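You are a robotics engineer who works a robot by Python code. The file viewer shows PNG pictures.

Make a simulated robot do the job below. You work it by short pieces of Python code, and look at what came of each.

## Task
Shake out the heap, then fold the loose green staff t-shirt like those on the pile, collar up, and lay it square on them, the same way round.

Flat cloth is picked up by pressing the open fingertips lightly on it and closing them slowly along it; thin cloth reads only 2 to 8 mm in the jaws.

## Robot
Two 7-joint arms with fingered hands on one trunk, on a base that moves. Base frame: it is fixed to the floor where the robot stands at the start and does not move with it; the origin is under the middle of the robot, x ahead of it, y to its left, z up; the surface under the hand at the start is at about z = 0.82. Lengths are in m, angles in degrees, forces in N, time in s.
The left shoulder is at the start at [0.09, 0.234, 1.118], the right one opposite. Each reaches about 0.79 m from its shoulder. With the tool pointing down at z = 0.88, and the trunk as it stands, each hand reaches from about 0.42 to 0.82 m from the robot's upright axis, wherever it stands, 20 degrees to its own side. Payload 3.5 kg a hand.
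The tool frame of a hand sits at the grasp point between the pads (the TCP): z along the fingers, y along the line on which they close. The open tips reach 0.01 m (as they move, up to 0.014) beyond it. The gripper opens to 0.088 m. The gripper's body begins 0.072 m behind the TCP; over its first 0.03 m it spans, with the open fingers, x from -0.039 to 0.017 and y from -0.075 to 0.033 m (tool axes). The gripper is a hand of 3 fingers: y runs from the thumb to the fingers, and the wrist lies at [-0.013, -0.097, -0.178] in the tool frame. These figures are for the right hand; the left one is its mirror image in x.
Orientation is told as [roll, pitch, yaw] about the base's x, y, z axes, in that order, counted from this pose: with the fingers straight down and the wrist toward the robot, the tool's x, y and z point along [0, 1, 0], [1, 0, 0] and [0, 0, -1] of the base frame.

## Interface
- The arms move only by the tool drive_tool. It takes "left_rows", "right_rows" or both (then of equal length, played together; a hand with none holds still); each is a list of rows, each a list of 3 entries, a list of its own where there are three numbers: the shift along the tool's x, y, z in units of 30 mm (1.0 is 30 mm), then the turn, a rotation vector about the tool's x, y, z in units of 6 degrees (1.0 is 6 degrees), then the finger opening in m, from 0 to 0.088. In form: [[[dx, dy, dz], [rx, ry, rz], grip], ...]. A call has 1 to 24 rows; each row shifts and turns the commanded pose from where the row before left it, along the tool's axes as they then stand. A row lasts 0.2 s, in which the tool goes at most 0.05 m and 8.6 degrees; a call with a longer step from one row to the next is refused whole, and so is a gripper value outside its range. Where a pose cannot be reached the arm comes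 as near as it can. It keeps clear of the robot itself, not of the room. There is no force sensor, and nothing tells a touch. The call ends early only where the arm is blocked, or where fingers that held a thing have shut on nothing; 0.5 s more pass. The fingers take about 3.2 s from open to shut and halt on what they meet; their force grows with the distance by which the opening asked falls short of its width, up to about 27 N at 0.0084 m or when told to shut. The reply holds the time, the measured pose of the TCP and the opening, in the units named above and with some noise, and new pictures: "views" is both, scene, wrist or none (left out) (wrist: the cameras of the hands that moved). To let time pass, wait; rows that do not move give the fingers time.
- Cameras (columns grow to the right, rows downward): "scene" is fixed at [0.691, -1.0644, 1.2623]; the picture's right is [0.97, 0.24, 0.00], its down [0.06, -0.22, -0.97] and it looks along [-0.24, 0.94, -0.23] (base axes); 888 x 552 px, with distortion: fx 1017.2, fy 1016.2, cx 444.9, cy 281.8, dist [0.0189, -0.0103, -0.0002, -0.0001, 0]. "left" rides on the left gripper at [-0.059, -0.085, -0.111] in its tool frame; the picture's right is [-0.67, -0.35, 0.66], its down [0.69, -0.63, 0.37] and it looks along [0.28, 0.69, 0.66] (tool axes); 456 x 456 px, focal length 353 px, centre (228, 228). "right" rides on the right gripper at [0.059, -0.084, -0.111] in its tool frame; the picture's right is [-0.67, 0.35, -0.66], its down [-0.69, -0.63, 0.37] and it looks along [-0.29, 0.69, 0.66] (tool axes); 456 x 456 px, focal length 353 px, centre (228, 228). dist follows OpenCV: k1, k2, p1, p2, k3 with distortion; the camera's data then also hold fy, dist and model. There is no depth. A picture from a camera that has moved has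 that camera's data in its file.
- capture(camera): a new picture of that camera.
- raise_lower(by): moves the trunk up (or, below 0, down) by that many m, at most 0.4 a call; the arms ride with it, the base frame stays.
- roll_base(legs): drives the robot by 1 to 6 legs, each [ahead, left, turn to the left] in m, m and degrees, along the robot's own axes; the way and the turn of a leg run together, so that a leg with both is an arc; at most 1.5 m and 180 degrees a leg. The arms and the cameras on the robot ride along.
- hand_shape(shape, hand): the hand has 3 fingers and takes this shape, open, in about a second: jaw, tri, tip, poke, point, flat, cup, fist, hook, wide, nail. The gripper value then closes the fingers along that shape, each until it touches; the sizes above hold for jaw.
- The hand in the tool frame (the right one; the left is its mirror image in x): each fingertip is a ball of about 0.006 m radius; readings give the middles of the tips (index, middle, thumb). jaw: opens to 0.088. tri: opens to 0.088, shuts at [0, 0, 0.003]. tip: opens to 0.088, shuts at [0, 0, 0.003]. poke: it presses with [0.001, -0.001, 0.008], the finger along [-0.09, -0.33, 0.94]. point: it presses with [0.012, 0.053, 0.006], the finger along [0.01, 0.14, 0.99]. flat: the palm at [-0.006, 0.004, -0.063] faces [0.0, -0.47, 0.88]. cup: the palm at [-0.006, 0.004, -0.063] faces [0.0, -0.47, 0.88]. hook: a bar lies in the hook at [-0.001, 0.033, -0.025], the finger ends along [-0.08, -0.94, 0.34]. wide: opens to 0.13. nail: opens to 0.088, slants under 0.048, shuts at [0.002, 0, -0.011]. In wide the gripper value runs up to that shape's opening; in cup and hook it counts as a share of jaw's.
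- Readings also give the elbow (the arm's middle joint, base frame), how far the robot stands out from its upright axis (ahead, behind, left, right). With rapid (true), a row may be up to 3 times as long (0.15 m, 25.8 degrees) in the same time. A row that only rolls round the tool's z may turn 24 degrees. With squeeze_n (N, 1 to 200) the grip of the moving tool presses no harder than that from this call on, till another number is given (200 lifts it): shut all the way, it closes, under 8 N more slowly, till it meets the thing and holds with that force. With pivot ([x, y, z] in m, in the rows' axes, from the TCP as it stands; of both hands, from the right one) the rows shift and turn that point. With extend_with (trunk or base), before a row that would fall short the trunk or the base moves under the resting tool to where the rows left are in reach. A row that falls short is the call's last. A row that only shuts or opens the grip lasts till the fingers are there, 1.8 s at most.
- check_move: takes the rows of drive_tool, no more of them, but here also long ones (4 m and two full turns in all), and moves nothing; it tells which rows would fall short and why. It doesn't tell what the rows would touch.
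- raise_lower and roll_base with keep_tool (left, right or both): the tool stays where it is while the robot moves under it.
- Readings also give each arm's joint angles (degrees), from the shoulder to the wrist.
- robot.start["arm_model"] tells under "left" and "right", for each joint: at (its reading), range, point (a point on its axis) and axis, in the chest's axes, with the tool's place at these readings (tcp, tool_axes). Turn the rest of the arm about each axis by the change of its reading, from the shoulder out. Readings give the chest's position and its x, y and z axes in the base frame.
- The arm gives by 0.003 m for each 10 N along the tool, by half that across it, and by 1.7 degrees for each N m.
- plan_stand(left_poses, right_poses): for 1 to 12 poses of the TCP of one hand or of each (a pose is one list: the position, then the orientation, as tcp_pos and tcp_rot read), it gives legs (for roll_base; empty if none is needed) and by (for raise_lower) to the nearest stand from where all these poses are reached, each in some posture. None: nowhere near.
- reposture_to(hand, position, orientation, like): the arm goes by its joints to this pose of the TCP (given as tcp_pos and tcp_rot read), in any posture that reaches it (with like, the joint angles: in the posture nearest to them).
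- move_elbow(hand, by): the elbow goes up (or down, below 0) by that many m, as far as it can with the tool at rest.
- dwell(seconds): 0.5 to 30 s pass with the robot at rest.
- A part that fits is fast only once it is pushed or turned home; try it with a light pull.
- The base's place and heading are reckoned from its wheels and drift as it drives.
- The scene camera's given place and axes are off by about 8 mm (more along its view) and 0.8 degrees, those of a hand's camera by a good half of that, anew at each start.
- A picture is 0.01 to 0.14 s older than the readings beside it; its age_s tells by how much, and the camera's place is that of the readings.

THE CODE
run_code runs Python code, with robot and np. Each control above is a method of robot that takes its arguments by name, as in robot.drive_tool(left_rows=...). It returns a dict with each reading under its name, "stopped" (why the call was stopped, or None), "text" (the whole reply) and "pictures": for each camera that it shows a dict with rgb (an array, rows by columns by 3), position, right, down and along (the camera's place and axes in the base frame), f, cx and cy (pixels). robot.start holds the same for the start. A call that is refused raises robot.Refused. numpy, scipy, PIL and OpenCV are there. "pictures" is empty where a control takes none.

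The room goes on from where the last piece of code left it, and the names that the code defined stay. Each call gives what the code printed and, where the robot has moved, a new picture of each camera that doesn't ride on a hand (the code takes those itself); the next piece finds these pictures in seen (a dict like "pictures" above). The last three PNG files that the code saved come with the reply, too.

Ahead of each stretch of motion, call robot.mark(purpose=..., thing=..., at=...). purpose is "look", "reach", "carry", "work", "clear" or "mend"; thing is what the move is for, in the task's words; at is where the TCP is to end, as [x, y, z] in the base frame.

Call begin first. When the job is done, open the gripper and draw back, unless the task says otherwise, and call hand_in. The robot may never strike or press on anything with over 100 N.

Request:
begin()

```text
The code runs in /workdir/runs/start0.
time_s: 0.0
left_tcp_pos: [0.479, 0.193, 1.1148]
left_tcp_rot: [0.1, 0.0, 0.1]
left_gripper_width: 0.0878
left_shape: jaw
left_fingertips: [[-0.0053, 0.0494, 0.0019], [0.0085, 0.05, 0.0029], [-0.0005, -0.0494, 0.0008]]
left_joint angles: [98.8, 76.6, -50.1, 121.2, 119.6, -114.7, 105.0]
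left_elbow: [0.276, 0.457, 1.201]
right_tcp_pos: [0.4669, -0.3089, 1.1169]
right_tcp_rot: [0.0, 0.2, 0.1]
right_gripper_width: 0.0876
right_shape: jaw
right_fingertips: [[0.0052, 0.0496, 0.0019], [-0.0081, 0.0503, 0.0032], [-0.0004, -0.0497, 0.0009]]
right_joint angles: [154.1, 100.8, -120.4, 120.7, -110.3, 81.7, -156.0]
right_elbow: [0.145, -0.499, 1.256]
trunk travel left (down, up): [-0.186, 0.268]
robot x, y, heading: [0.0018, -0.0036, 0.2]
stands out: [0.54, 0.23, 0.52, 0.58]
chest position: [0.0305, -0.0004, 1.107]
chest axes: [[0.9814, 0.0, -0.1922], [0.0, 1.0, 0.0003], [0.1922, -0.0003, 0.9814]]
at 0 s; pictures: scene
```

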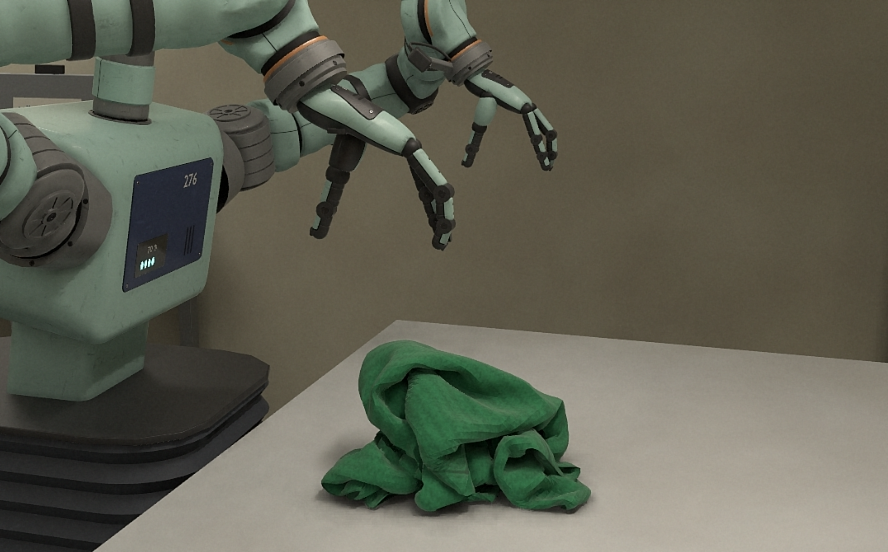

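```python
from PIL import Image
import json
print(robot.start.keys())
for k,v in robot.start.items():
    if k not in('pictures','text'): print(k,v)
def save(p,name,scale=1):
    im=Image.fromarray(np.asarray(p['rgb']).astype(np.uint8))
    if scale!=1: im=im.resize((int(im.width*scale),int(im.height*scale)),Image.LANCZOS)
    im.save(name)
P={}
for c in ['left','right','scene']:
    r=robot.capture(camera=c)
    p=r['pictures'][c]; P[c]=p
    print(c,{k:v for k,v in p.items() if k!='rgb'})
    save(p,c+'0.png',2 if c!='scene' else 1.5)
```

```text
dict_keys(['stopped', 'text', 'time_s', 'left_tcp_pos', 'left_tcp_rot', 'left_gripper_width', 'left_shape', 'left_fingertips', 'left_joint angles', 'left_elbow', 'right_tcp_pos', 'right_tcp_rot', 'right_gripper_width', 'right_shape', 'right_fingertips', 'right_joint angles', 'right_elbow', 'trunk travel left (down, up)', 'robot x, y, heading', 'stands out', 'chest position', 'chest axes', 'pictures', 'arm_model'])
stopped None
time_s 0.0
left_tcp_pos [0.479, 0.193, 1.1148]
left_tcp_rot [0.1, 0.0, 0.1]
left_gripper_width 0.0878
left_shape jaw
left_fingertips [[-0.0053, 0.0494, 0.0019], [0.0085, 0.05, 0.0029], [-0.0005, -0.0494, 0.0008]]
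left_joint angles [98.8, 76.6, -50.1, 121.2, 119.6, -114.7, 105.0]
left_elbow [0.276, 0.457, 1.201]
right_tcp_pos [0.4669, -0.3089, 1.1169]
right_tcp_rot [0.0, 0.2, 0.1]
right_gripper_width 0.0876
right_shape jaw
right_fingertips [[0.0052, 0.0496, 0.0019], [-0.0081, 0.0503, 0.0032], [-0.0004, -0.0497, 0.0009]]
right_joint angles [154.1, 100.8, -120.4, 120.7, -110.3, 81.7, -156.0]
right_elbow [0.145, -0.499, 1.256]
trunk travel left (down, up) [-0.186, 0.268]
robot x, y, heading [0.0018, -0.0036, 0.2]
stands out [0.54, 0.23, 0.52, 0.58]
chest position [0.0305, -0.0004, 1.107]
chest axes [[0.9814, 0.0, -0.1922], [0.0, 1.0, 0.0003], [0.1922, -0.0003, 0.9814]]
arm_model {'left': {'at': [98.78, 76.62, -50.11, 121.15, 119.64, -114.67, 104.96], 'range': [[-66.0, 170.0], [-23.0, 147.0], [-147.0, 147.0], [2.0, 144.0], [-164.0, 164.0], [-164.0, 164.0], [-172.0, 172.0]], 'point': [[0.0365, 0.1734, 0.0007], [0.0561, 0.234, 0.0226], [0.1014, 0.3062, 0.0524], [0.2232, 0.4578, 0.139], [0.2634, 0.3847, 0.1864], [0.305, 0.2062, 0.2511], [0.346, 0.2063, 0.2145]], 'axis': [[0.0008, -0.9554, -0.2952], [-0.1556, -0.2917, 0.9438], [-0.5017, -0.7997, -0.3299], [0.665, -0.1127, -0.7383], [-0.2139, 0.9184, -0.3329], [-0.9303, 0.2222, -0.2918], [-0.7466, -0.0011, 0.6653]], 'slides': [False, False, False, False, False, False, False], 'tcp': [0.4348, 0.1937, 0.0957], 'tool_axes': [[-0.0014, 1.0, 0.0001], [0.9806, 0.0014, 0.1959], [0.1959, 0.0004, -0.9806]]}, 'right': {'at': [154.08, 100.78, -120.4, 120.67, -110.31, 81.75, -156.04], 'range': [[-66.0, 170.0], [-23.0, 147.0], [-147.0, 147.0], [2.0, 144.0], [-164.0, 164.0], [-164.0, 164.0], [-172.0, 172.0]], 'point': [[0.0364, -0.1726, 0.0008], [0.045, -0.2288, 0.037], [0.0493, -0.3119, 0.0722], [0.0833, -0.4984, 0.1688], [0.1596, -0.4546, 0.2069], [0.2934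, -0.3208, 0.2517], [0.3343, -0.3208, 0.215]], 'axis': [[-0.001, -0.9552, 0.2958], [0.9007, -0.1294, -0.4148], [0.0475, -0.9196, 0.39], [-0.5583, 0.2993, 0.7738], [0.6882, 0.688, 0.2304], [0.1357, 0.791, -0.5965], [0.7435, 0.0004, -0.6688]], 'slides': [False, False, False, False, False, False, False], 'tcp': [0.4225, -0.3081, 0.0957], 'tool_axes': [[-0.0013, 1.0, -0.0008], [0.9815, 0.0014, 0.1913], [0.1913, -0.0005, -0.9815]]}}
left {'position': array([0.3937, 0.1339, 1.2256]), 'right': array([-0.3451, -0.6713, -0.656 ]), 'down': array([-0.6309,  0.6835, -0.3673]), 'along': array([ 0.6949,  0.2871, -0.6593]), 'f': 353.3, 'cx': 228.0, 'cy': 228.0, 'age_s': 0.02}
right {'position': array([ 0.383 , -0.2499,  1.2277]), 'right': array([ 0.3524, -0.6678,  0.6557]), 'down': array([-0.6283, -0.6881, -0.3632]), 'along': array([ 0.6936, -0.2839, -0.662 ]), 'f': 353.3, 'cx': 228.0, 'cy': 228.0, 'age_s': 0.02}
scene {'position': array([ 0.691 , -1.0644,  1.2623]), 'right': array([0.9703, 0.2417, 0.    ]), 'down': array([ 0.056 , -0.2249, -0.9728]), 'along': array([-0.2352,  0.9439, -0.2318]), 'f': 1017.2, 'cx': 444.9, 'cy': 281.8, 'fy': 1016.2, 'dist': array([ 0.0189, -0.0103, -0.0002, -0.0001,  0.    ]), 'model': 'radial', 'age_s': 0.043}
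at 0 s; pictures: left0.png, right0.png, scene0.png
```

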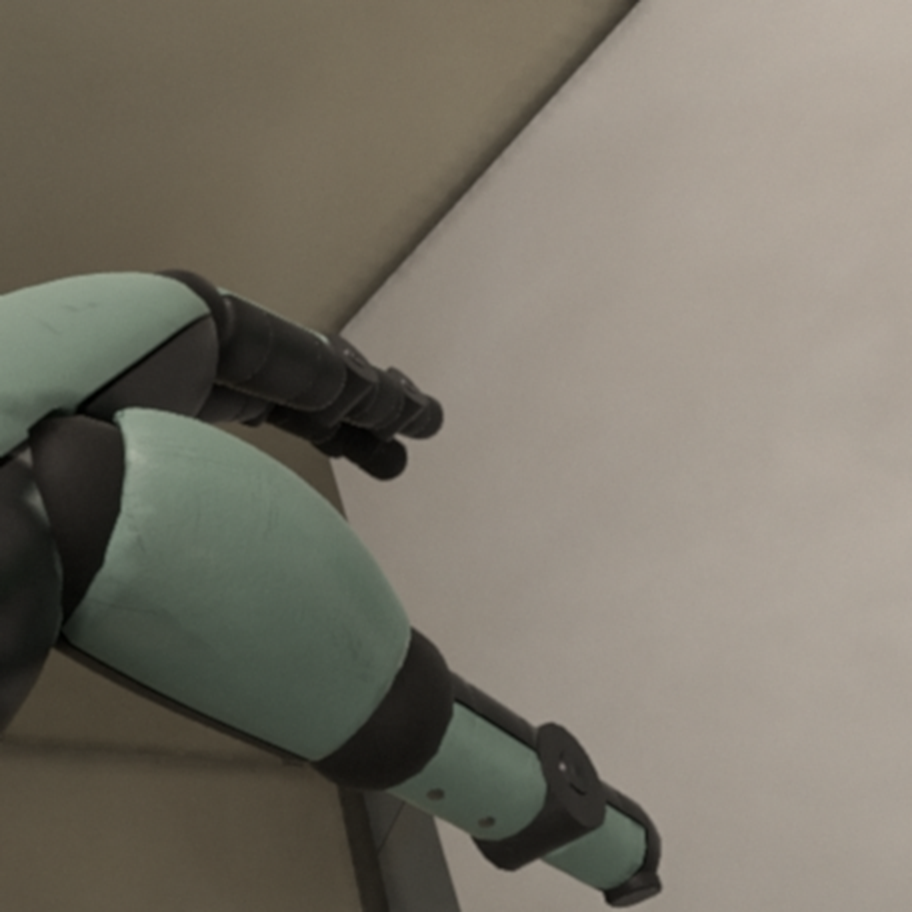

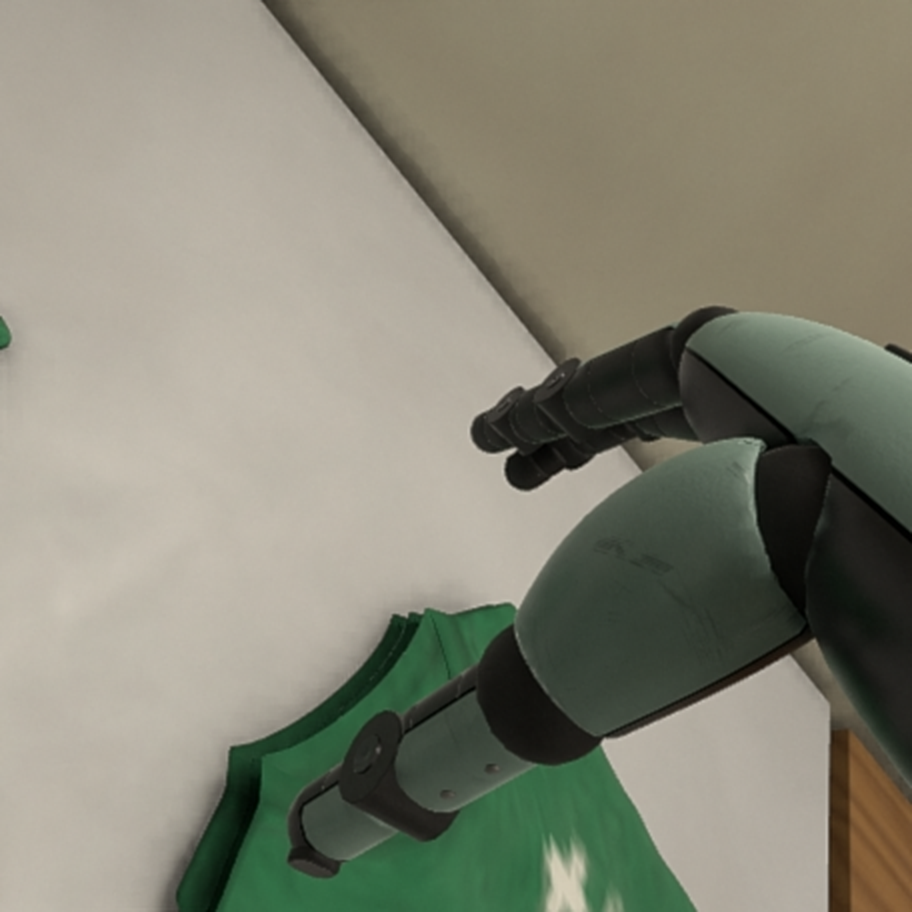

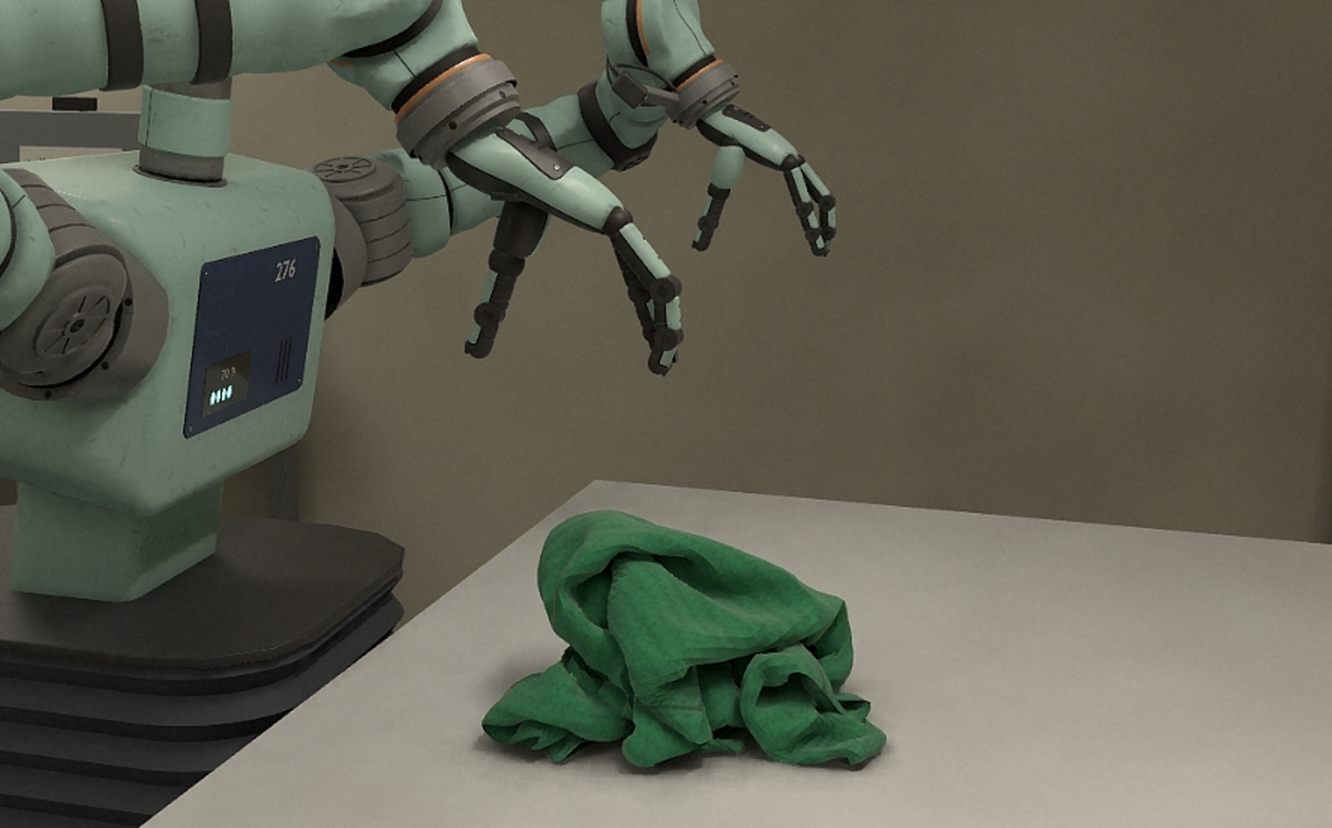

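```python
import cv2
from scipy.spatial.transform import Rotation as Rot
from PIL import ImageDraw
ZT=0.82
def proj(p,X):
    X=np.asarray(X,float); d=X-np.asarray(p['position'])
    x=d@np.asarray(p['right']); y=d@np.asarray(p['down']); z=d@np.asarray(p['along'])
    z=np.where(z>1e-3,z,np.nan)
    x=x/z;y=y/z
    if 'dist' in p:
        k1,k2,p1,p2,k3=p['dist']; r2=x*x+y*y; s=1+k1*r2+k2*r2*r2+k3*r2**3
        s=np.where(r2<0.6,s,np.nan)
        x,y=x*s+2*p1*x*y+p2*(r2+2*x*x), y*s+p1*(r2+2*y*y)+2*p2*x*y
    return np.stack([p['cx']+p['f']*x,p['cy']+p.get('fy',p['f'])*y],-1)
def ray(p,u,v):
    x=(u-p['cx'])/p['f']; y=(v-p['cy'])/p.get('fy',p['f'])
    if 'dist' in p:
        q=cv2.undistortPoints(np.array([[[x,y]]],float),np.eye(3),np.asarray(p['dist']))[0,0]; x,y=q
    d=np.asarray(p['along'])+x*np.asarray(p['right'])+y*np.asarray(p['down'])
    return np.asarray(p['position']),d/np.linalg.norm(d)
def bp(p,u,v,z=None):
    z=ZT if z is None else z
    o,d=ray(p,u,v); return o+d*(z-o[2])/d[2]
def tri(*obs):
    A=np.zeros((3,3));b=np.zeros(3);R=[]
    for p,u,v in obs:
        o,d=ray(p,u,v);M=np.eye(3)-np.outer(d,d);A+=M;b+=M@o;R.append((o,M))
    X=np.linalg.solve(A,b); return X,[float(np.linalg.norm(M@(X-o))) for o,M in R]
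def ortho(p,xr=(0.2,1.3),yr=(-0.9,0.8),res=0.0015,z=None,grid=True):
    z=ZT if z is None else z
    xs=np.arange(xr[1],xr[0],-res); ys=np.arange(yr[1],yr[0],-res)
    X,Y=np.meshgrid(xs,ys,indexing='ij')
    uv=proj(p,np.stack([X,Y,np.full_like(X,z)],-1)); uv=np.nan_to_num(uv,nan=-100).astype(np.float32)
    im=cv2.remap(np.asarray(p['rgb']).astype(np.uint8),uv[...,0],uv[...,1],cv2.INTER_CUBIC)
    im=Image.fromarray(im)
    if grid:
        d=ImageDraw.Draw(im,'RGBA')
        for x in np.arange(np.ceil(xr[0]*10)/10,xr[1],0.1):
            r=(xr[1]-x)/res; d.line([(0,r),(im.width,r)],fill=(255,255,0,70)); d.text((2,r),'%.1f'%x,fill=(255,255,0))
        for y in np.arange(np.ceil(yr[0]*10)/10,yr[1],0.1):
            c=(yr[1]-y)/res; d.line([(c,0),(c,im.height)],fill=(255,255,0,70)); d.text((c+2,2),'%.1f'%y,fill=(255,255,0))
    return im
for c in P: ortho(P[c],xr=(0.1,1.5),yr=(-1.0,1.0),res=0.002).save('o_'+c+'.png')
for uv in [(397,320),(93,552),(888,362),(322,485),(590,497),(430,513)]: print(uv,bp(P['scene'],*uv))
```

```text
(397, 320) [0.23153274 0.45856721 0.82      ]
(93, 552) [ 0.18974411 -0.34096148  0.82      ]
(888, 362) [0.96432362 0.41460444 0.82      ]
(322, 485) [ 0.33694136 -0.16163981  0.82      ]
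(590, 497) [ 0.6050013  -0.12364202  0.82      ]
(430, 513) [ 0.45989656 -0.19606023  0.82      ]
at 0 s; pictures: o_left.png, o_right.png, o_scene.png
```

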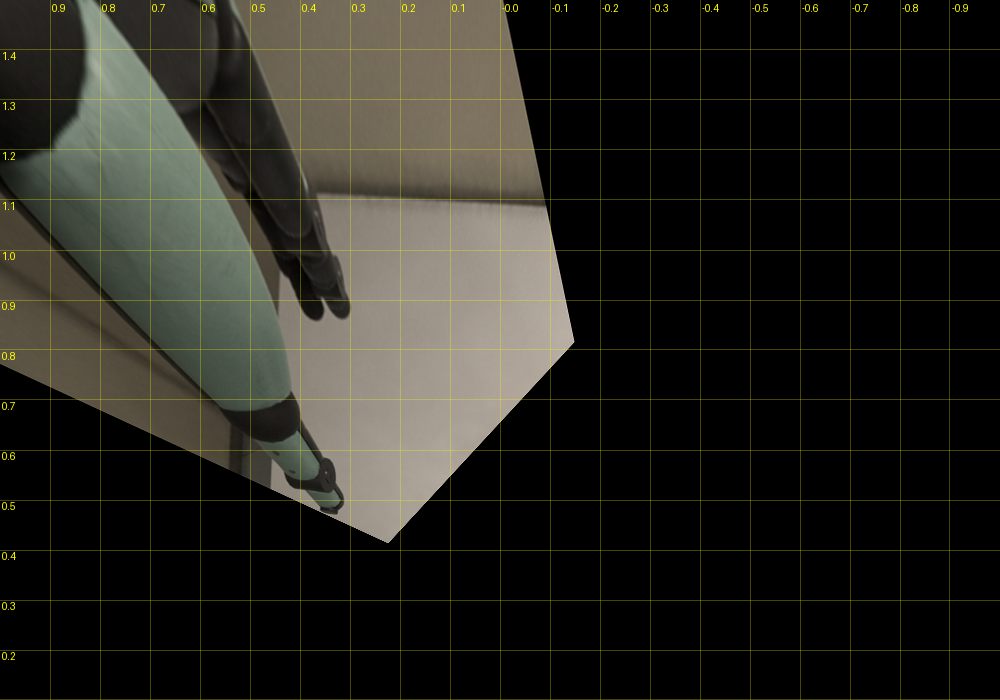

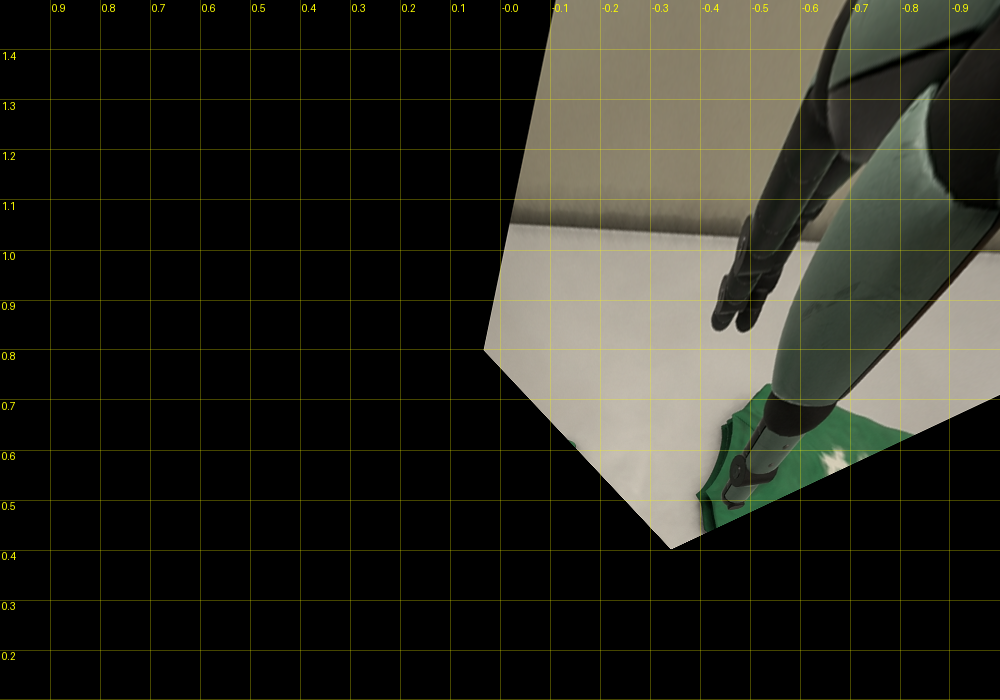

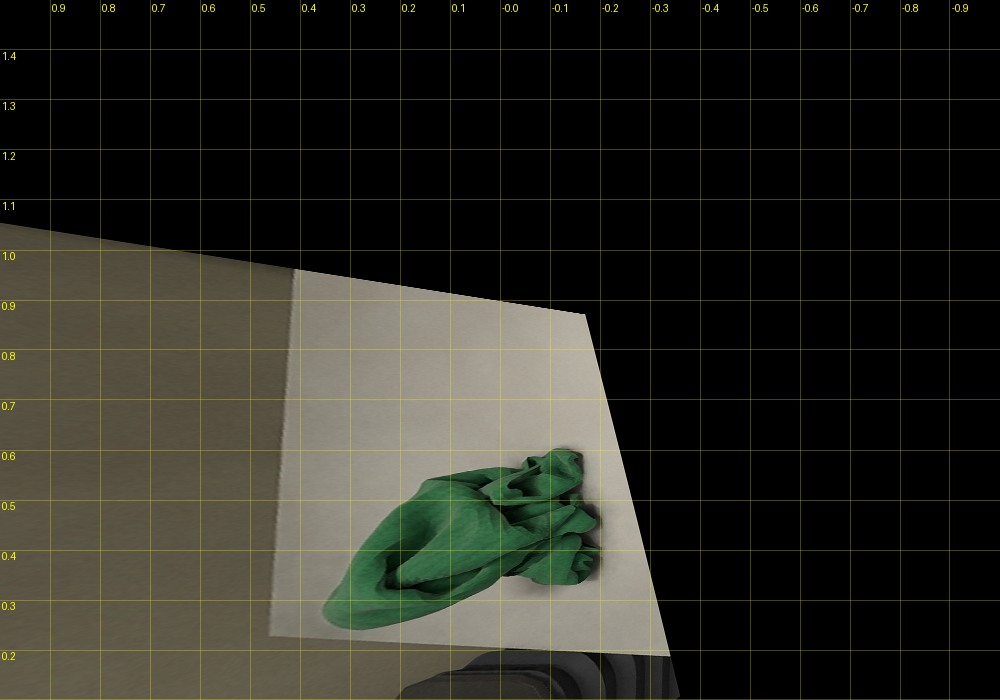

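```python
from scipy.spatial.transform import Slerp
from scipy.interpolate import PchipInterpolator
R0=np.array([[0,1,0],[1,0,0],[0,0,-1]],float).T
def Rof(rpy): return Rot.from_euler('xyz',rpy,degrees=True).as_matrix()@R0
def rpyof(R): return Rot.from_matrix(R@R0.T).as_euler('xyz',degrees=True)
S=dict(robot.start); G={'left':0.088,'right':0.088}
def upd(r):
    for k,v in r.items():
        if k not in('pictures',): S[k]=v
    return r
def pose(h): return np.array(S[h+'_tcp_pos'],float),Rof(S[h+'_tcp_rot'])
def show():
    for h in('left','right'): print(h,S[h+'_tcp_pos'],S[h+'_tcp_rot'],'w',S[h+'_gripper_width'],'q',S[h+'_joint angles'],'el',S[h+'_elbow'])
    print('t',S['time_s'],'stopped',S['stopped'],'base',S['robot x, y, heading'],'chest',S['chest position'],S['trunk travel left (down, up)'])
def asR(r):
    r=np.asarray(r,float); return r if r.shape==(3,3) else Rof(r)
def plan(L=None,R=None,v=0.04,w=7.0,n=None,ease=True,start=None):
    """L,R: lists of waypoints (pos, rpy|R|None, grip|None), same count if both"""
    W={h:x for h,x in(('left',L),('right',R)) if x}
    K=len(next(iter(W.values()))); D={}
    seg=np.zeros(K)
    for h,x in W.items():
        assert len(x)==K
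        p,Rm=pose(h) if start is None else start[h]; ps=[p];Rs=[Rm];gs=[G[h]]
        for wp in x:
            wp=list(wp)+[None]*(3-len(wp))
            ps.append(ps[-1] if wp[0] is None else np.array(wp[0],float)); Rs.append(Rs[-1] if wp[1] is None else asR(wp[1])); gs.append(gs[-1] if wp[2] is None else wp[2])
        for i in range(K):
            a=np.degrees(Rot.from_matrix(Rs[i].T@Rs[i+1]).magnitude())
            seg[i]=max(seg[i],np.linalg.norm(ps[i+1]-ps[i])/v,a/w,0.05)
        D[h]=(np.array(ps),Rs,gs)
    T=np.r_[0,np.cumsum(seg)]
    N=n or max(1,int(np.ceil(T[-1]))+(1 if ease and T[-1]>1.5 else 0))
    while True:
        wt=np.ones(N)
        if ease and N>=3: wt[0]=wt[-1]=0.5
        t=np.r_[0,np.cumsum(wt)]/wt.sum()*T[-1]; t[-1]=T[-1]; t=np.minimum(t,T[-1])
        rows={};ok=True
        for h,(ps,Rs,gs) in D.items():
            pp=PchipInterpolator(T,ps)(t) if K>1 else ps[0]+np.outer(t/T[-1],ps[1]-ps[0])
            RR=Slerp(T,Rot.from_matrix(np.array(Rs)))(t).as_matrix()
            rr=[]
            for i in range(N):
                d=RR[i].T@(pp[i+1]-pp[i]); a=np.degrees(Rot.from_matrix(RR[i].T@RR[i+1]).as_rotvec())
                if np.linalg.norm(d)>0.0495 or np.linalg.norm(a)>8.5: ok=False
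                k=min(K,int(np.searchsorted(T,t[i+1]-1e-9)))
                rr.append([(d/0.03).tolist(),(a/6).tolist(),float(gs[max(k,1)])])
            rows[h+'_rows']=rr
        if ok: return rows
        N+=1
def chk(rows):
    N=len(next(iter(rows.values())))
    if N>24:
        m=int(np.ceil(N/24)); out={}
        for k,rr in rows.items():
            o=[]
            for i in range(0,N,m):
                p=np.zeros(3);Rm=np.eye(3)
                for r in rr[i:i+m]:
                    p=p+Rm@np.array(r[0]); Rm=Rm@Rot.from_rotvec(np.radians(np.array(r[1])*6)).as_matrix()
                o.append([p.tolist(),(np.degrees(Rot.from_matrix(Rm).as_rotvec())/6).tolist(),r[2]])
            out[k]=o
        rows=out
    r=robot.check_move(**rows); print(N,'rows:',r['text'][:700]); return r
def run(rows,**kw):
    N=len(next(iter(rows.values()))); m=int(np.ceil(N/24)); c=int(np.ceil(N/m))
    for i in range(0,N,c):
        r=upd(robot.drive_tool(**{k:x[i:i+c] for k,x in rows.items()},**kw))
        for k,x in rows.items(): G[k[:-5]]=x[i:i+c][-1][2]
        if r['stopped']: print('STOPPED',r['stopped']); break
    return r
def go(L=None,R=None,kw={},**a): return run(plan(L,R,**a),**kw)
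def cap(c,name=None,scale=2):
    r=robot.capture(camera=c); upd({k:v for k,v in r.items() if k!='stopped'}); p=r['pictures'][c]; P[c]=p
    if name: save(p,name,scale)
    return p
CAM={'left':np.array([-0.059,-0.085,-0.111]),'right':np.array([0.059,-0.084,-0.111])}
def lookpose(h,target,dist,pitch,yaw,roll=0):
    Rm=Rof([roll,pitch,yaw]); d=np.array([0.07*(1 if h=='right' else -1),0.749,0.753]); d/=np.linalg.norm(d)
    cam=np.array(target)-dist*(Rm@d); return cam-Rm@CAM[h],[roll,pitch,yaw]
lr=lookpose('right',[0.52,-0.6,0.85],0.6,20,-35); ll=lookpose('left',[0.46,-0.1,0.88],0.45,15,-55)
print(lr,ll)
rows=plan([ll],[lr]); r=chk(rows)
```

```text
(array([ 0.2910075 , -0.55985459,  1.26024375]), [0, 20, -35]) (array([0.43500613, 0.09015496, 1.14024688]), [0, 15, -55])
10 rows: right hand would fall short: row 5, 6, 7, 8, 9, 10 (row 5: joint 7 at its end (1 is at the shoulder); short by 0.039 m and 4.0 degrees; another posture of the arm reaches the last pose; with extend_with the robot looks for a place from which the rows are in reach)
left fingertips at the last pose, as now bent (base frame): [[0.456, 0.049, 1.127], [0.468, 0.057, 1.126], [0.406, 0.13, 1.154]]
right fingertips at the last pose, as now bent (base frame): [[0.329, -0.581, 1.243], [0.322, -0.593, 1.242], [0.251, -0.532, 1.278]]
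at 0 s; pictures: scene
```

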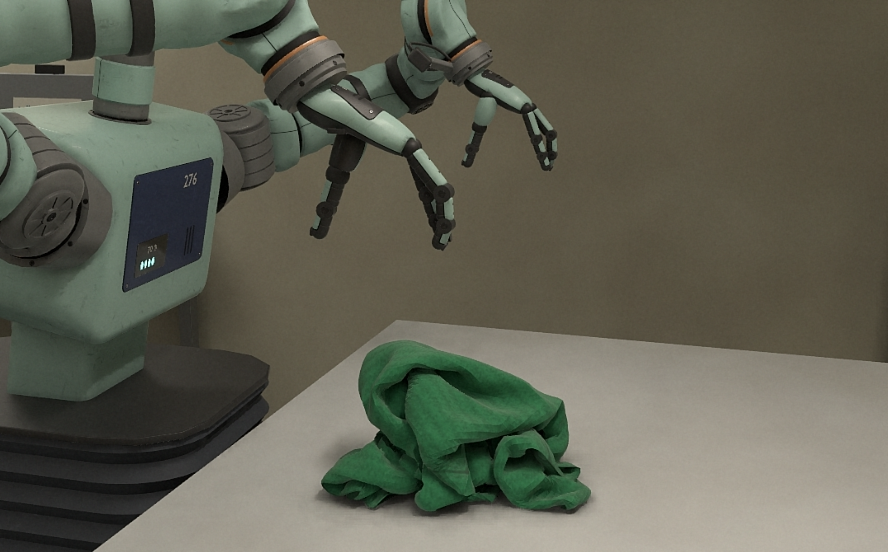

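```python
from scipy.optimize import least_squares
AM=robot.start['arm_model']
def chest(): return np.array(S['chest position']),np.array(S['chest axes']).T
def fk(h,q,ch=None,full=False):
    m=AM[h]; Rm=np.eye(3); t=np.zeros(3); pts=[];axs=[]
    for i in range(7):
        a=np.array(m['axis'][i]);a=a/np.linalg.norm(a); c=np.array(m['point'][i])
        pts.append(Rm@c+t);axs.append(Rm@a)
        Ri=cv2.Rodrigues(a*np.radians(q[i]-m['at'][i]))[0]
        t=t+Rm@(c-Ri@c); Rm=Rm@Ri
    cp,cR=ch or chest()
    p=cp+cR@(Rm@np.array(m['tcp'])+t); Ro=cR@Rm@np.array(m['tool_axes']).T
    if full: return p,Ro,[cp+cR@x for x in pts],[cR@x for x in axs]
    return p,Ro
for h in('left','right'):
    p,Ro,pts,axs=fk(h,S[h+'_joint angles'],full=True); print(p,rpyof(Ro),np.round(pts,3))
def ik(h,p,Rm,q0,ch=None,it=60):
    rg=np.array(AM[h]['range']); q=np.array(q0,float)
    for _ in range(it):
        pp,Ro,pts,axs=fk(h,q,ch,True)
        e=np.r_[p-pp,0.2*cv2.Rodrigues(Rm@Ro.T)[0].ravel()]
        if np.linalg.norm(e)<3e-4: break
        J=np.array([np.r_[np.cross(a,pp-c),0.2*a] for a,c in zip(axs,pts)]).T
        for k in range(3):
            dq=np.degrees(J.T@np.linalg.solve(J@J.T+1e-4*np.eye(6),e))
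            bad=((q<=rg[:,0])&(dq<0))|((q>=rg[:,1])&(dq>0))
            if not bad.any(): break
            J[:,bad]=0
        dq*=min(1,20/max(1e-9,np.abs(dq).max())); q=np.clip(q+dq,rg[:,0],rg[:,1])
    return q,np.linalg.norm(e)
def sols(h,p,rpy,ch=None,n=40):
    rg=np.array(AM[h]['range']); rs=np.random.RandomState(0); out=[]
    for i in range(n):
        q,e=ik(h,np.array(p),asR(rpy),rg[:,0]+rs.rand(7)*(rg[:,1]-rg[:,0]),ch)
        if e<1e-3: out.append((np.minimum(q-rg[:,0],rg[:,1]-q).min(),q,fk(h,q,ch,True)[2][3]))
    out.sort(key=lambda x:-x[0]); return out
np.set_printoptions(precision=3,suppress=True,linewidth=160)
for h,p,rpy in[('right',[0.55,-0.2,0.83],[0,0,0]),('right',lr[0],lr[1]),('right',[0.55,-0.2,1.5],[0,-60,30]),('left',[0.55,0.2,0.83],[0,0,0])]:
    print(h,p,rpy)
    for m,q,el in sols(h,p,rpy)[:10]: print('  ',round(m),np.round(q),el)
```

```text
[0.47554416 0.19310307 1.11753694] [ 0.07285198 -0.28731734  0.05368722] [[0.066 0.173 1.101]
 [0.09  0.234 1.118]
 [0.14  0.306 1.139]
 [0.276 0.457 1.201]
 [0.325 0.384 1.239]
 [0.378 0.205 1.295]
 [0.411 0.206 1.251]]
[ 0.46352069 -0.30835243  1.11972004] [0.0228878  0.00628119 0.09917476] [[ 0.066 -0.173  1.101]
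 [ 0.082 -0.229  1.135]
 [ 0.093 -0.312  1.168]
 [ 0.145 -0.499  1.256]
 [ 0.227 -0.455  1.279]
 [ 0.367 -0.321  1.298]
 [ 0.4   -0.321  1.254]]
right [0.55, -0.2, 0.83] [0, 0, 0]
   33 [ 67.  63. -65. 111.  64. -80.  94.] [ 0.295 -0.449  1.051]
   33 [ 79.  66. -81. 111.  63. -72.  99.] [ 0.307 -0.444  1.094]
   27 [  35.    4.    4.  109.   39. -118.   46.] [ 0.224 -0.243  0.837]
   19 [ 35.  10.  -1. 109. 145. 117. 153.] [ 0.227 -0.271  0.84 ]
   18 [ 36.  -5.  11. 109. 134. 117. 137.] [ 0.221 -0.198  0.839]
   17 [  37.   -6.   12.  109.   31. -116.   34.] [ 0.221 -0.194  0.839]
   11 [ 119.   54. -136.  110. -150.   42.  -77.] [ 0.343 -0.359  1.229]
   10 [  39.  -13.   19.  109.   23. -114.   25.] [ 0.221 -0.156  0.848]
   2 [  42.  -21.   27.  110.   16. -111.   15.] [ 0.222 -0.121  0.863]
   2 [  43.  -21.   28.  110.   15. -110.   14.] [ 0.223 -0.118  0.865]
right [ 0.291 -0.56   1.26 ] [0, 20, -35]
   28 [ 142.   38.   78.   78.  -70. -129.  -16.] [ 0.291 -0.292  1.345]
   27 [ 138.   39.   73.   78.  -59. -137.  -13.] [ 0.303 -0.301  1.329]
   27 [ 137.   39.   73.   78.  -59. -137.  -12.] [ 0.303 -0.302  1.328]
   20 [134.  40.  70.  78.  16. 144.  57.] [ 0.312 -0.31   1.316]
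   19 [151.  37.  86.  78.  15. 116.  85.] [ 0.261 -0.279  1.373]
   18 [ 133.   40.   69.   78.  -48. -146.   -7.] [ 0.313 -0.312  1.313]
   17 [153.  36.  88.  78.  14. 113.  87.] [ 0.254 -0.278  1.379]
   13 [ 131.   41.   67.   78.  -41. -151.   -4.] [ 0.317 -0.318  1.306]
   12 [  49.  135.  -20.   73. -111.  133.  148.] [ 0.039 -0.467  1.298]
   9 [ 161.   37.   96.   78. -105. -105.  -17.] [ 0.223 -0.275  1.399]
right [0.55, -0.2, 1.5] [0, -60, 30]
   61 [109.  60. -14.  80.  90. -78.  37.] [ 0.32  -0.392  1.236]
   54 [116.  70. -33.  80.  97. -64.  36.] [ 0.282 -0.423  1.259]
   52 [118.  73. -39.  80.  99. -60.  35.] [ 0.271 -0.428  1.266]
   43 [ 117.   20.   37.   80.   60. -119.   24.] [ 0.37  -0.216  1.235]
   34 [ 126.   11.   53.   81.   46. -123.   13.] [ 0.352 -0.165  1.26 ]
   29 [133.   6.  65.  81. 129. 123.  99.] [ 0.331 -0.138  1.282]
   11 [ 108.   47.    3.   80. -153.   93.  160.] [ 0.352 -0.346  1.221]
   10 [ 160.    4.  105.   81.   -9. -105.  -32.] [ 0.237 -0.107  1.364]
   10 [ 108.   47.    4.   80. -154.   94.  160.] [ 0.353 -0.344  1.221]
   5 [-24. 142.  79.  68. 132. -35.  13.] [ 0.184 -0.41   1.32 ]
left [0.55, 0.2, 0.83] [0, 0, 0]
   33 [ 67.  63. -65. 111.  64. -80.  94.] [0.295 0.449 1.051]
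   33 [ 79.  66. -81. 111.  63. -72.  99.] [0.307 0.444 1.094]
   27 [  35.    4.    4.  109.   39. -118.   45.] [0.224 0.243 0.837]
   19 [ 35.  10.  -1. 109. 145. 117. 153.] [0.227 0.271 0.84 ]
   18 [ 36.  -5.  11. 109. 134. 117. 137.] [0.221 0.198 0.838]
   17 [  37.   -6.   12.  109.   31. -116.   34.] [0.221 0.194 0.839]
   11 [ 119.   54. -136.  110. -150.   42.  -77.] [0.343 0.359 1.229]
   10 [  39.  -13.   19.  109.   23. -114.   25.] [0.221 0.156 0.848]
   2 [  42.  -21.   27.  110.   16. -111.   15.] [0.222 0.121 0.863]
   2 [  43.  -21.   28.  110.   15. -110.   14.] [0.223 0.118 0.865]
at 0 s; pictures: none, as the robot has not moved
```

```python
def bestq(h,p,rpy,ch=None,q0=None):
    rg=np.array(AM[h]['range']); out=[]
    for s in [[79,66,-81,111,63,-72,99],[67,63,-45,90,80,-90,90],[100,60,-14,80,90,-78,37],[100,90,-70,80,100,-80,100],[50,40,-20,80,60,-100,60],[120,90,-90,80,90,-60,90]]:
        q,e=ik(h,np.array(p,float),asR(rpy),s,ch)
        if e<1e-3 and q[5]<0: out.append((round(np.minimum(q-rg[:,0],rg[:,1]-q).min()),np.round(q),fk(h,q,ch,True)[2][3]))
    out.sort(key=lambda x:-x[0]); return out[0] if out else None
cp,cR=chest()
for dz in(0,0.15,0.26):
  for pitch in(0,10,20):
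    for yaw in(-35,-55):
        p,rpy=lookpose('right',[0.52,-0.6,0.85],0.56,pitch,yaw)
        print(dz,pitch,yaw,p,bestq('right',p,rpy,(cp+[0,0,dz],cR)))
```

```text
0 0 -35 [ 0.211 -0.501  1.135] (5, array([ -33.,   72.,  102.,  129.,  159., -158.,  111.]), array([-0.036, -0.527,  1.085]))
0 0 -55 [ 0.264 -0.401  1.135] (1, array([  93.,  138.,  -40.,  143.,  150., -126.,  130.]), array([-0.029, -0.486,  1.234]))
0 10 -35 [ 0.255 -0.532  1.185] (9, array([ 124.,  135.,  -69.,  110.,  155., -145.,   92.]), array([-0.008, -0.514,  1.173]))
0 10 -55 [ 0.295 -0.445  1.185] (9, array([  73.,  138.,  -31.,  118.,  153., -122.,  111.]), array([-0.011, -0.472,  1.273]))
0 20 -35 [ 0.306 -0.567  1.224] (3, array([  52.,  134.,  -28.,   78.,  161., -122.,   61.]), array([ 0.036, -0.473,  1.29 ]))
0 20 -55 [ 0.33  -0.496  1.224] (0, array([  51.,  128.,  -13.,   90.,  164., -139.,  108.]), array([ 0.055, -0.484,  1.279]))
0.15 0 -35 [ 0.211 -0.501  1.135] (0, array([-66.,  53.,  82., 144.,  99., -82.,  67.]), array([-0.159, -0.455,  1.271]))
0.15 0 -55 [ 0.264 -0.401  1.135] None
0.15 10 -35 [ 0.255 -0.532  1.185] (19, array([ -23.,   67.,   74.,  125.,  135., -145.,   94.]), array([-0.017, -0.524,  1.184]))
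0.15 10 -55 [ 0.295 -0.445  1.185] (8, array([ -19.,   82.,   62.,  136.,  147., -154.,  147.]), array([ 0.037, -0.542,  1.242]))
0.15 20 -35 [ 0.306 -0.567  1.224] (14, array([ 121.,  133.,  -92.,  104.,  133., -116.,   69.]), array([ 0.008, -0.519,  1.324]))
0.15 20 -55 [ 0.33  -0.496  1.224] (20, array([ 124.,  127.,  -93.,  116.,  137., -125.,  111.]), array([ 0.034, -0.524,  1.332]))
0.26 0 -35 [ 0.211 -0.501  1.135] (0, array([-59.,  49.,  52., 144.,  69., -71.,  66.]), array([-0.162, -0.448,  1.331]))
0.26 0 -55 [ 0.264 -0.401  1.135] None
0.26 10 -35 [ 0.255 -0.532  1.185] (14, array([ -26.,   53.,   59.,  130.,  105., -122.,   74.]), array([-0.055, -0.49 ,  1.237]))
0.26 10 -55 [ 0.295 -0.445  1.185] (2, array([ -15.,   65.,   40.,  142.,  115., -144.,  135.]), array([ 0.014, -0.521,  1.26 ]))
0.26 20 -35 [ 0.306 -0.567  1.224] (30, array([ -14.,   70.,   52.,  109.,  120., -134.,   80.]), array([ 0.025, -0.53 ,  1.285]))
0.26 20 -55 [ 0.33  -0.496  1.224] (22, array([  -9.,   75.,   42.,  120.,  127., -142.,  123.]), array([ 0.05 , -0.536,  1.301]))
at 0 s; pictures: none, as the robot has not moved
```

```python
res=[]
for dz in(0.2,):
 for roll in(0,-15,-30):
  for pitch in(10,20,30):
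    for yaw in(-15,0,20):
        p,rpy=lookpose('right',[0.52,-0.6,0.85],0.56,pitch,yaw,roll)
        print(dz,rpy,p,bestq('right',p,rpy,(cp+[0,0,dz],cR)))
```

```text
0.2 [0, 10, -15] [ 0.248 -0.626  1.185] (40, array([ -23.,   62.,   70.,  104.,  120., -124.,   39.]), array([-0.027, -0.515,  1.212]))
0.2 [0, 10, 0] [ 0.264 -0.696  1.185] (41, array([ -17.,   72.,   65.,   78.,  123., -121.,    9.]), array([ 0.015, -0.533,  1.244]))
0.2 [0, 10, 20] [ 0.312 -0.778  1.185] None
0.2 [0, 20, -15] [ 0.308 -0.642  1.224] (27, array([  -8.,   80.,   55.,   84.,  128., -137.,   48.]), array([ 0.057, -0.541,  1.27 ]))
0.2 [0, 20, 0] [ 0.326 -0.696  1.224] (34, array([   5.,   87.,   41.,   61.,  125., -130.,   16.]), array([ 0.098, -0.541,  1.3  ]))
0.2 [0, 20, 20] [ 0.371 -0.756  1.224] None
0.2 [0, 30, -15] [ 0.374 -0.66   1.252] (25, array([  49.,  103.,  -28.,   56.,  139., -121.,   30.]), array([ 0.141, -0.526,  1.379]))
0.2 [0, 30, 0] [ 0.394 -0.696  1.252] (26, array([  76.,   88.,  -32.,   28.,  122., -133.,    7.]), array([ 0.218, -0.504,  1.366]))
0.2 [0, 30, 20] [ 0.434 -0.733  1.252] None
0.2 [-15, 10, -15] [ 0.271 -0.553  1.2  ] (18, array([ -19.,   64.,   64.,  126.,  118., -136.,   60.]), array([-0.007, -0.52 ,  1.209]))
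0.2 [-15, 10, 0] [ 0.267 -0.619  1.2  ] (34, array([ -20.,   63.,   68.,  110.,  115., -125.,   25.]), array([-0.013, -0.518,  1.21 ]))
0.2 [-15, 10, 20] [ 0.288 -0.704  1.2  ] (44, array([ -14.,   73.,   63.,   80.,  120., -118.,  -16.]), array([ 0.026, -0.535,  1.244]))
0.2 [-15, 20, -15] [ 0.333 -0.569  1.238] (19, array([ 91., 128., -78., 109., 122., -93.,  39.]), array([ 0.025, -0.511,  1.421]))
0.2 [-15, 20, 0] [ 0.331 -0.619  1.238] (26, array([  -3.,   80.,   50.,   95.,  123., -138.,   36.]), array([ 0.072, -0.541,  1.268]))
0.2 [-15, 20, 20] [ 0.349 -0.682  1.238] (36, array([   4.,   84.,   44.,   74.,  120., -128.,   -3.]), array([ 0.094, -0.541,  1.286]))
0.2 [-15, 30, -15] [ 0.401 -0.587  1.265] (34, array([ 117.,  108.,  -98.,   83.,  130., -114.,   41.]), array([ 0.133, -0.517,  1.415]))
0.2 [-15, 30, 0] [ 0.402 -0.619  1.265] (35, array([  44.,  103.,  -18.,   75.,  129., -120.,   24.]), array([ 0.138, -0.526,  1.379]))
0.2 [-15, 30, 20] [ 0.415 -0.658  1.265] (39, array([  48.,   96.,  -13.,   63.,  125., -124.,   -2.]), array([ 0.161, -0.526,  1.355]))
0.2 [-30, 10, -15] [ 0.29  -0.477  1.194] (1, array([ -13.,   74.,   48.,  143.,  121., -151.,   89.]), array([ 0.036, -0.536,  1.244]))
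0.2 [-30, 10, 0] [ 0.266 -0.54   1.194] (7, array([ -19.,   58.,   64.,  137.,  108., -132.,   39.]), array([-0.019, -0.508,  1.187]))
0.2 [-30, 10, 20] [ 0.261 -0.631  1.194] (29, array([ -24.,   57.,   71.,  115.,  109., -111.,  -11.]), array([-0.044, -0.503,  1.195]))
0.2 [-30, 20, -15] [ 0.351 -0.493  1.233] (20, array([ 53., 125., -39., 124., 116., -96.,  59.]), array([ 0.067, -0.499,  1.457]))
0.2 [-30, 20, 0] [ 0.329 -0.54   1.233] (18, array([  -4.,   78.,   47.,  121.,  123., -146.,   54.]), array([ 0.068, -0.54 ,  1.257]))
0.2 [-30, 20, 20] [ 0.321 -0.609  1.233] (33, array([  -9.,   71.,   58.,  110.,  115., -131.,    8.]), array([ 0.041, -0.534,  1.231]))
0.2 [-30, 30, -15] [ 0.418 -0.511  1.26 ] (39, array([ 121.,  102., -101.,  101.,  125., -121.,   58.]), array([ 0.158, -0.509,  1.424]))
0.2 [-30, 30, 0] [ 0.399 -0.54   1.26 ] (36, array([ 100.,  111.,  -79.,  105.,  120., -112.,   35.]), array([ 0.116, -0.52 ,  1.412]))
0.2 [-30, 30, 20] [ 0.386 -0.585  1.26 ] (28, array([115., 119., -95., 104., 116., -99.,   1.]), array([ 0.072, -0.524,  1.401]))
at 0 s; pictures: none, as the robot has not moved
```

```python
robot.mark(purpose="look",thing="the pile of folded t-shirts",at=[0.401,-0.587,1.265])
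r=upd(robot.raise_lower(by=0.2)); show()
print(bestq('right',[0.401,-0.587,1.265],[-15,30,-15]))
try:
    r=upd(robot.reposture_to(hand='right',position=[0.401,-0.587,1.265],orientation=[-15,30,-15],like=[110,108,-90,83,130,-114,41]))
except robot.Refused as e: print('refused',e)
show()
pile1=cap('right','r.png'); ortho(pile1,xr=(0.15,0.9),yr=(-1.0,-0.25),res=0.0008,z=0.85).save('o.png')
```

```text
left [0.4802, 0.1924, 1.3136] [0.2, -0.3, 0.1] w 0.0878 q [96.8, 71.6, -66.5, 111.0, 110.1, -99.1, 93.0] el [0.229, 0.443, 1.433]
right [0.4676, -0.3095, 1.3158] [0.1, 0.5, 0.1] w 0.0878 q [99.4, 90.6, -75.7, 110.6, -116.0, 85.5, -159.7] el [0.146, -0.494, 1.441]
t 3.0 stopped None base [0.0018, -0.0036, 0.2] chest [-0.0228, -0.0006, 1.3131] [-0.386, 0.068]
(37, array([  66.,   89.,  -46.,   69.,  125., -127.,   46.]), array([ 0.142, -0.513,  1.379]))
left [0.4791, 0.192, 1.3152] [0.1, 0.2, 0.1] w 0.0878 q [97.2, 71.6, -66.5, 110.5, 111.1, -99.5, 92.8] el [0.229, 0.442, 1.433]
right [0.4009, -0.5867, 1.2653] [-15.2, 29.9, -15.0] w 0.0878 q [99.6, 94.4, -95.1, 71.2, 129.6, -109.2, 36.7] el [0.129, -0.504, 1.431]
t 7.8 stopped None base [0.0018, -0.0036, 0.2] chest [-0.0233, -0.0012, 1.3121] [-0.386, 0.068]
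at 8 s; pictures: scene, r.png, o.png
```

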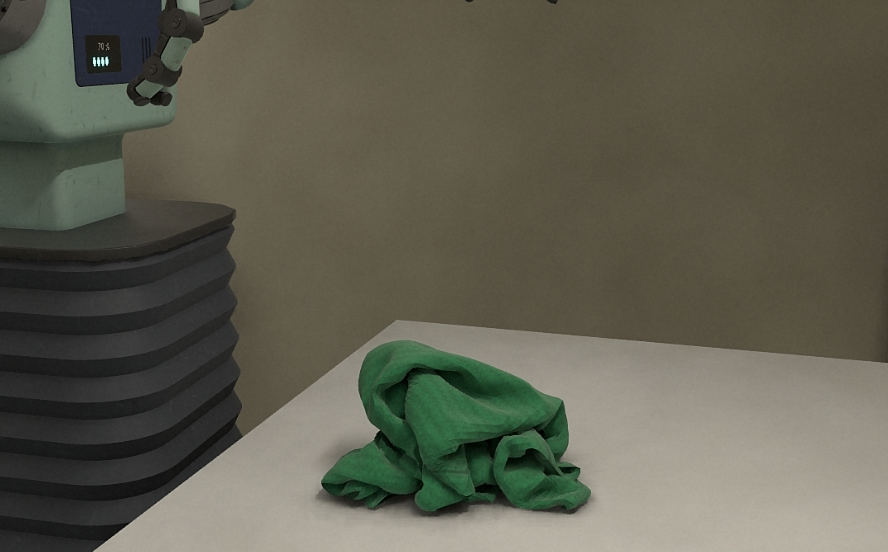

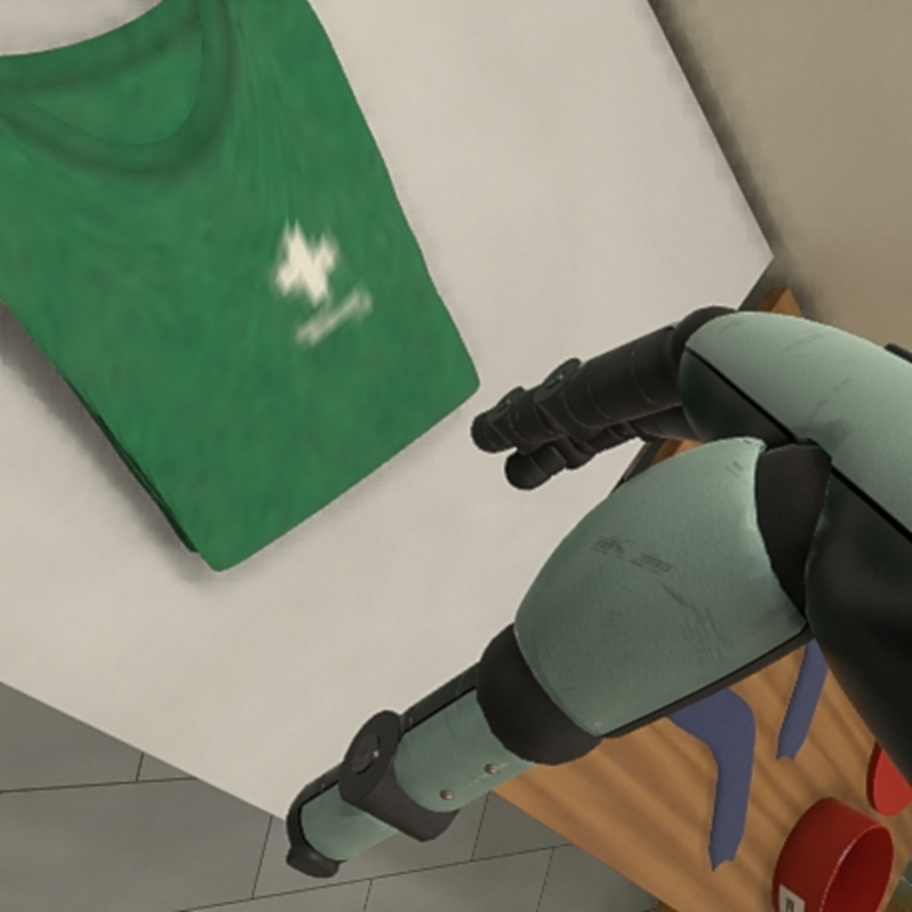

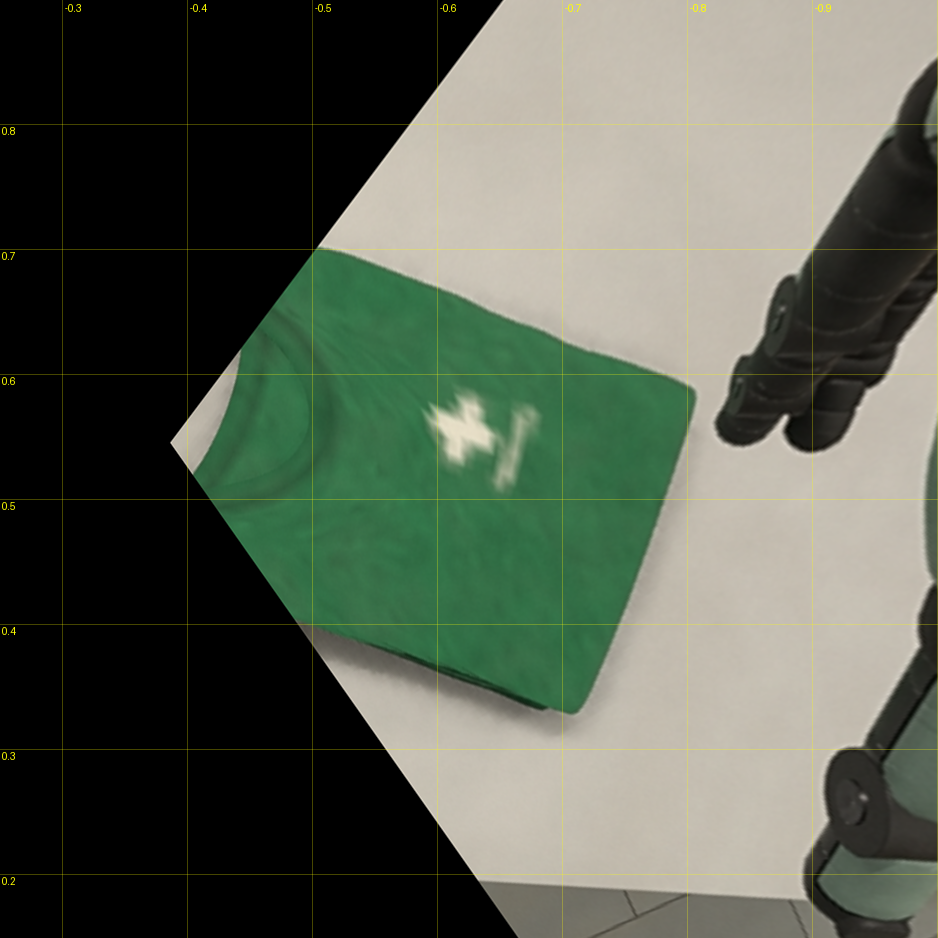

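```python
p0=robot.start
ll=lookpose('left',[0.46,-0.08,0.88],0.47,20,-55); lr=lookpose('right',[0.47,-0.12,0.88],0.5,15,60)
print(ll,lr)
rows=plan([ll],[lr]); r=chk(rows)
```

```text
(array([0.445, 0.099, 1.172]), [0, 20, -55]) (array([ 0.452, -0.336,  1.184]), [0, 15, 60])
12 rows: every row is in reach
left fingertips at the last pose, as now bent (base frame): [[0.466, 0.06, 1.155], [0.478, 0.067, 1.154], [0.417, 0.139, 1.189]]
right fingertips at the last pose, as now bent (base frame): [[0.471, -0.293, 1.17], [0.483, -0.299, 1.169], [0.428, -0.378, 1.196]]
at 8 s; pictures: scene
```

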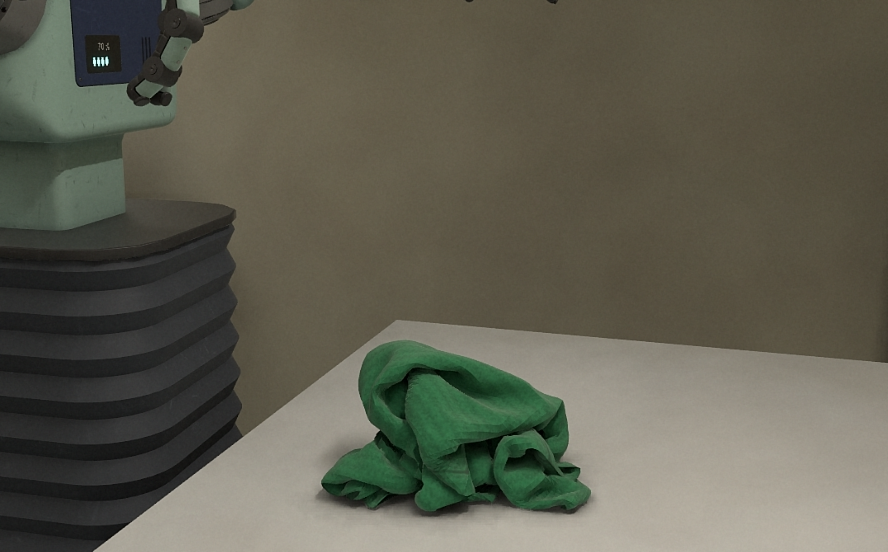

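```python
robot.mark(purpose="reach",thing="the heap (loose green t-shirt)",at=list(map(float,ll[0])))
run(rows); show()
hl=cap('left','l.png'); hr=cap('right','r.png'); hs=cap('scene')
Image.fromarray(hs['rgb'][320:540,300:620]).resize((1280,880),Image.LANCZOS).save('s.png')
```

```text
left [0.4452, 0.0991, 1.1717] [0.2, 19.9, -55.0] w 0.0878 q [82.1, 51.3, -64.9, 101.7, 118.1, -94.0, 40.6] el [0.297, 0.383, 1.345]
right [0.4522, -0.336, 1.1845] [0.2, 14.9, 60.0] w 0.0878 q [86.8, 85.8, -83.6, 97.1, 138.6, -78.0, -12.7] el [0.172, -0.494, 1.404]
t 11.3 stopped None base [0.0018, -0.0036, 0.2] chest [-0.0225, -0.0011, 1.3116] [-0.386, 0.068]
at 11 s; pictures: scene, l.png, r.png, s.png
```

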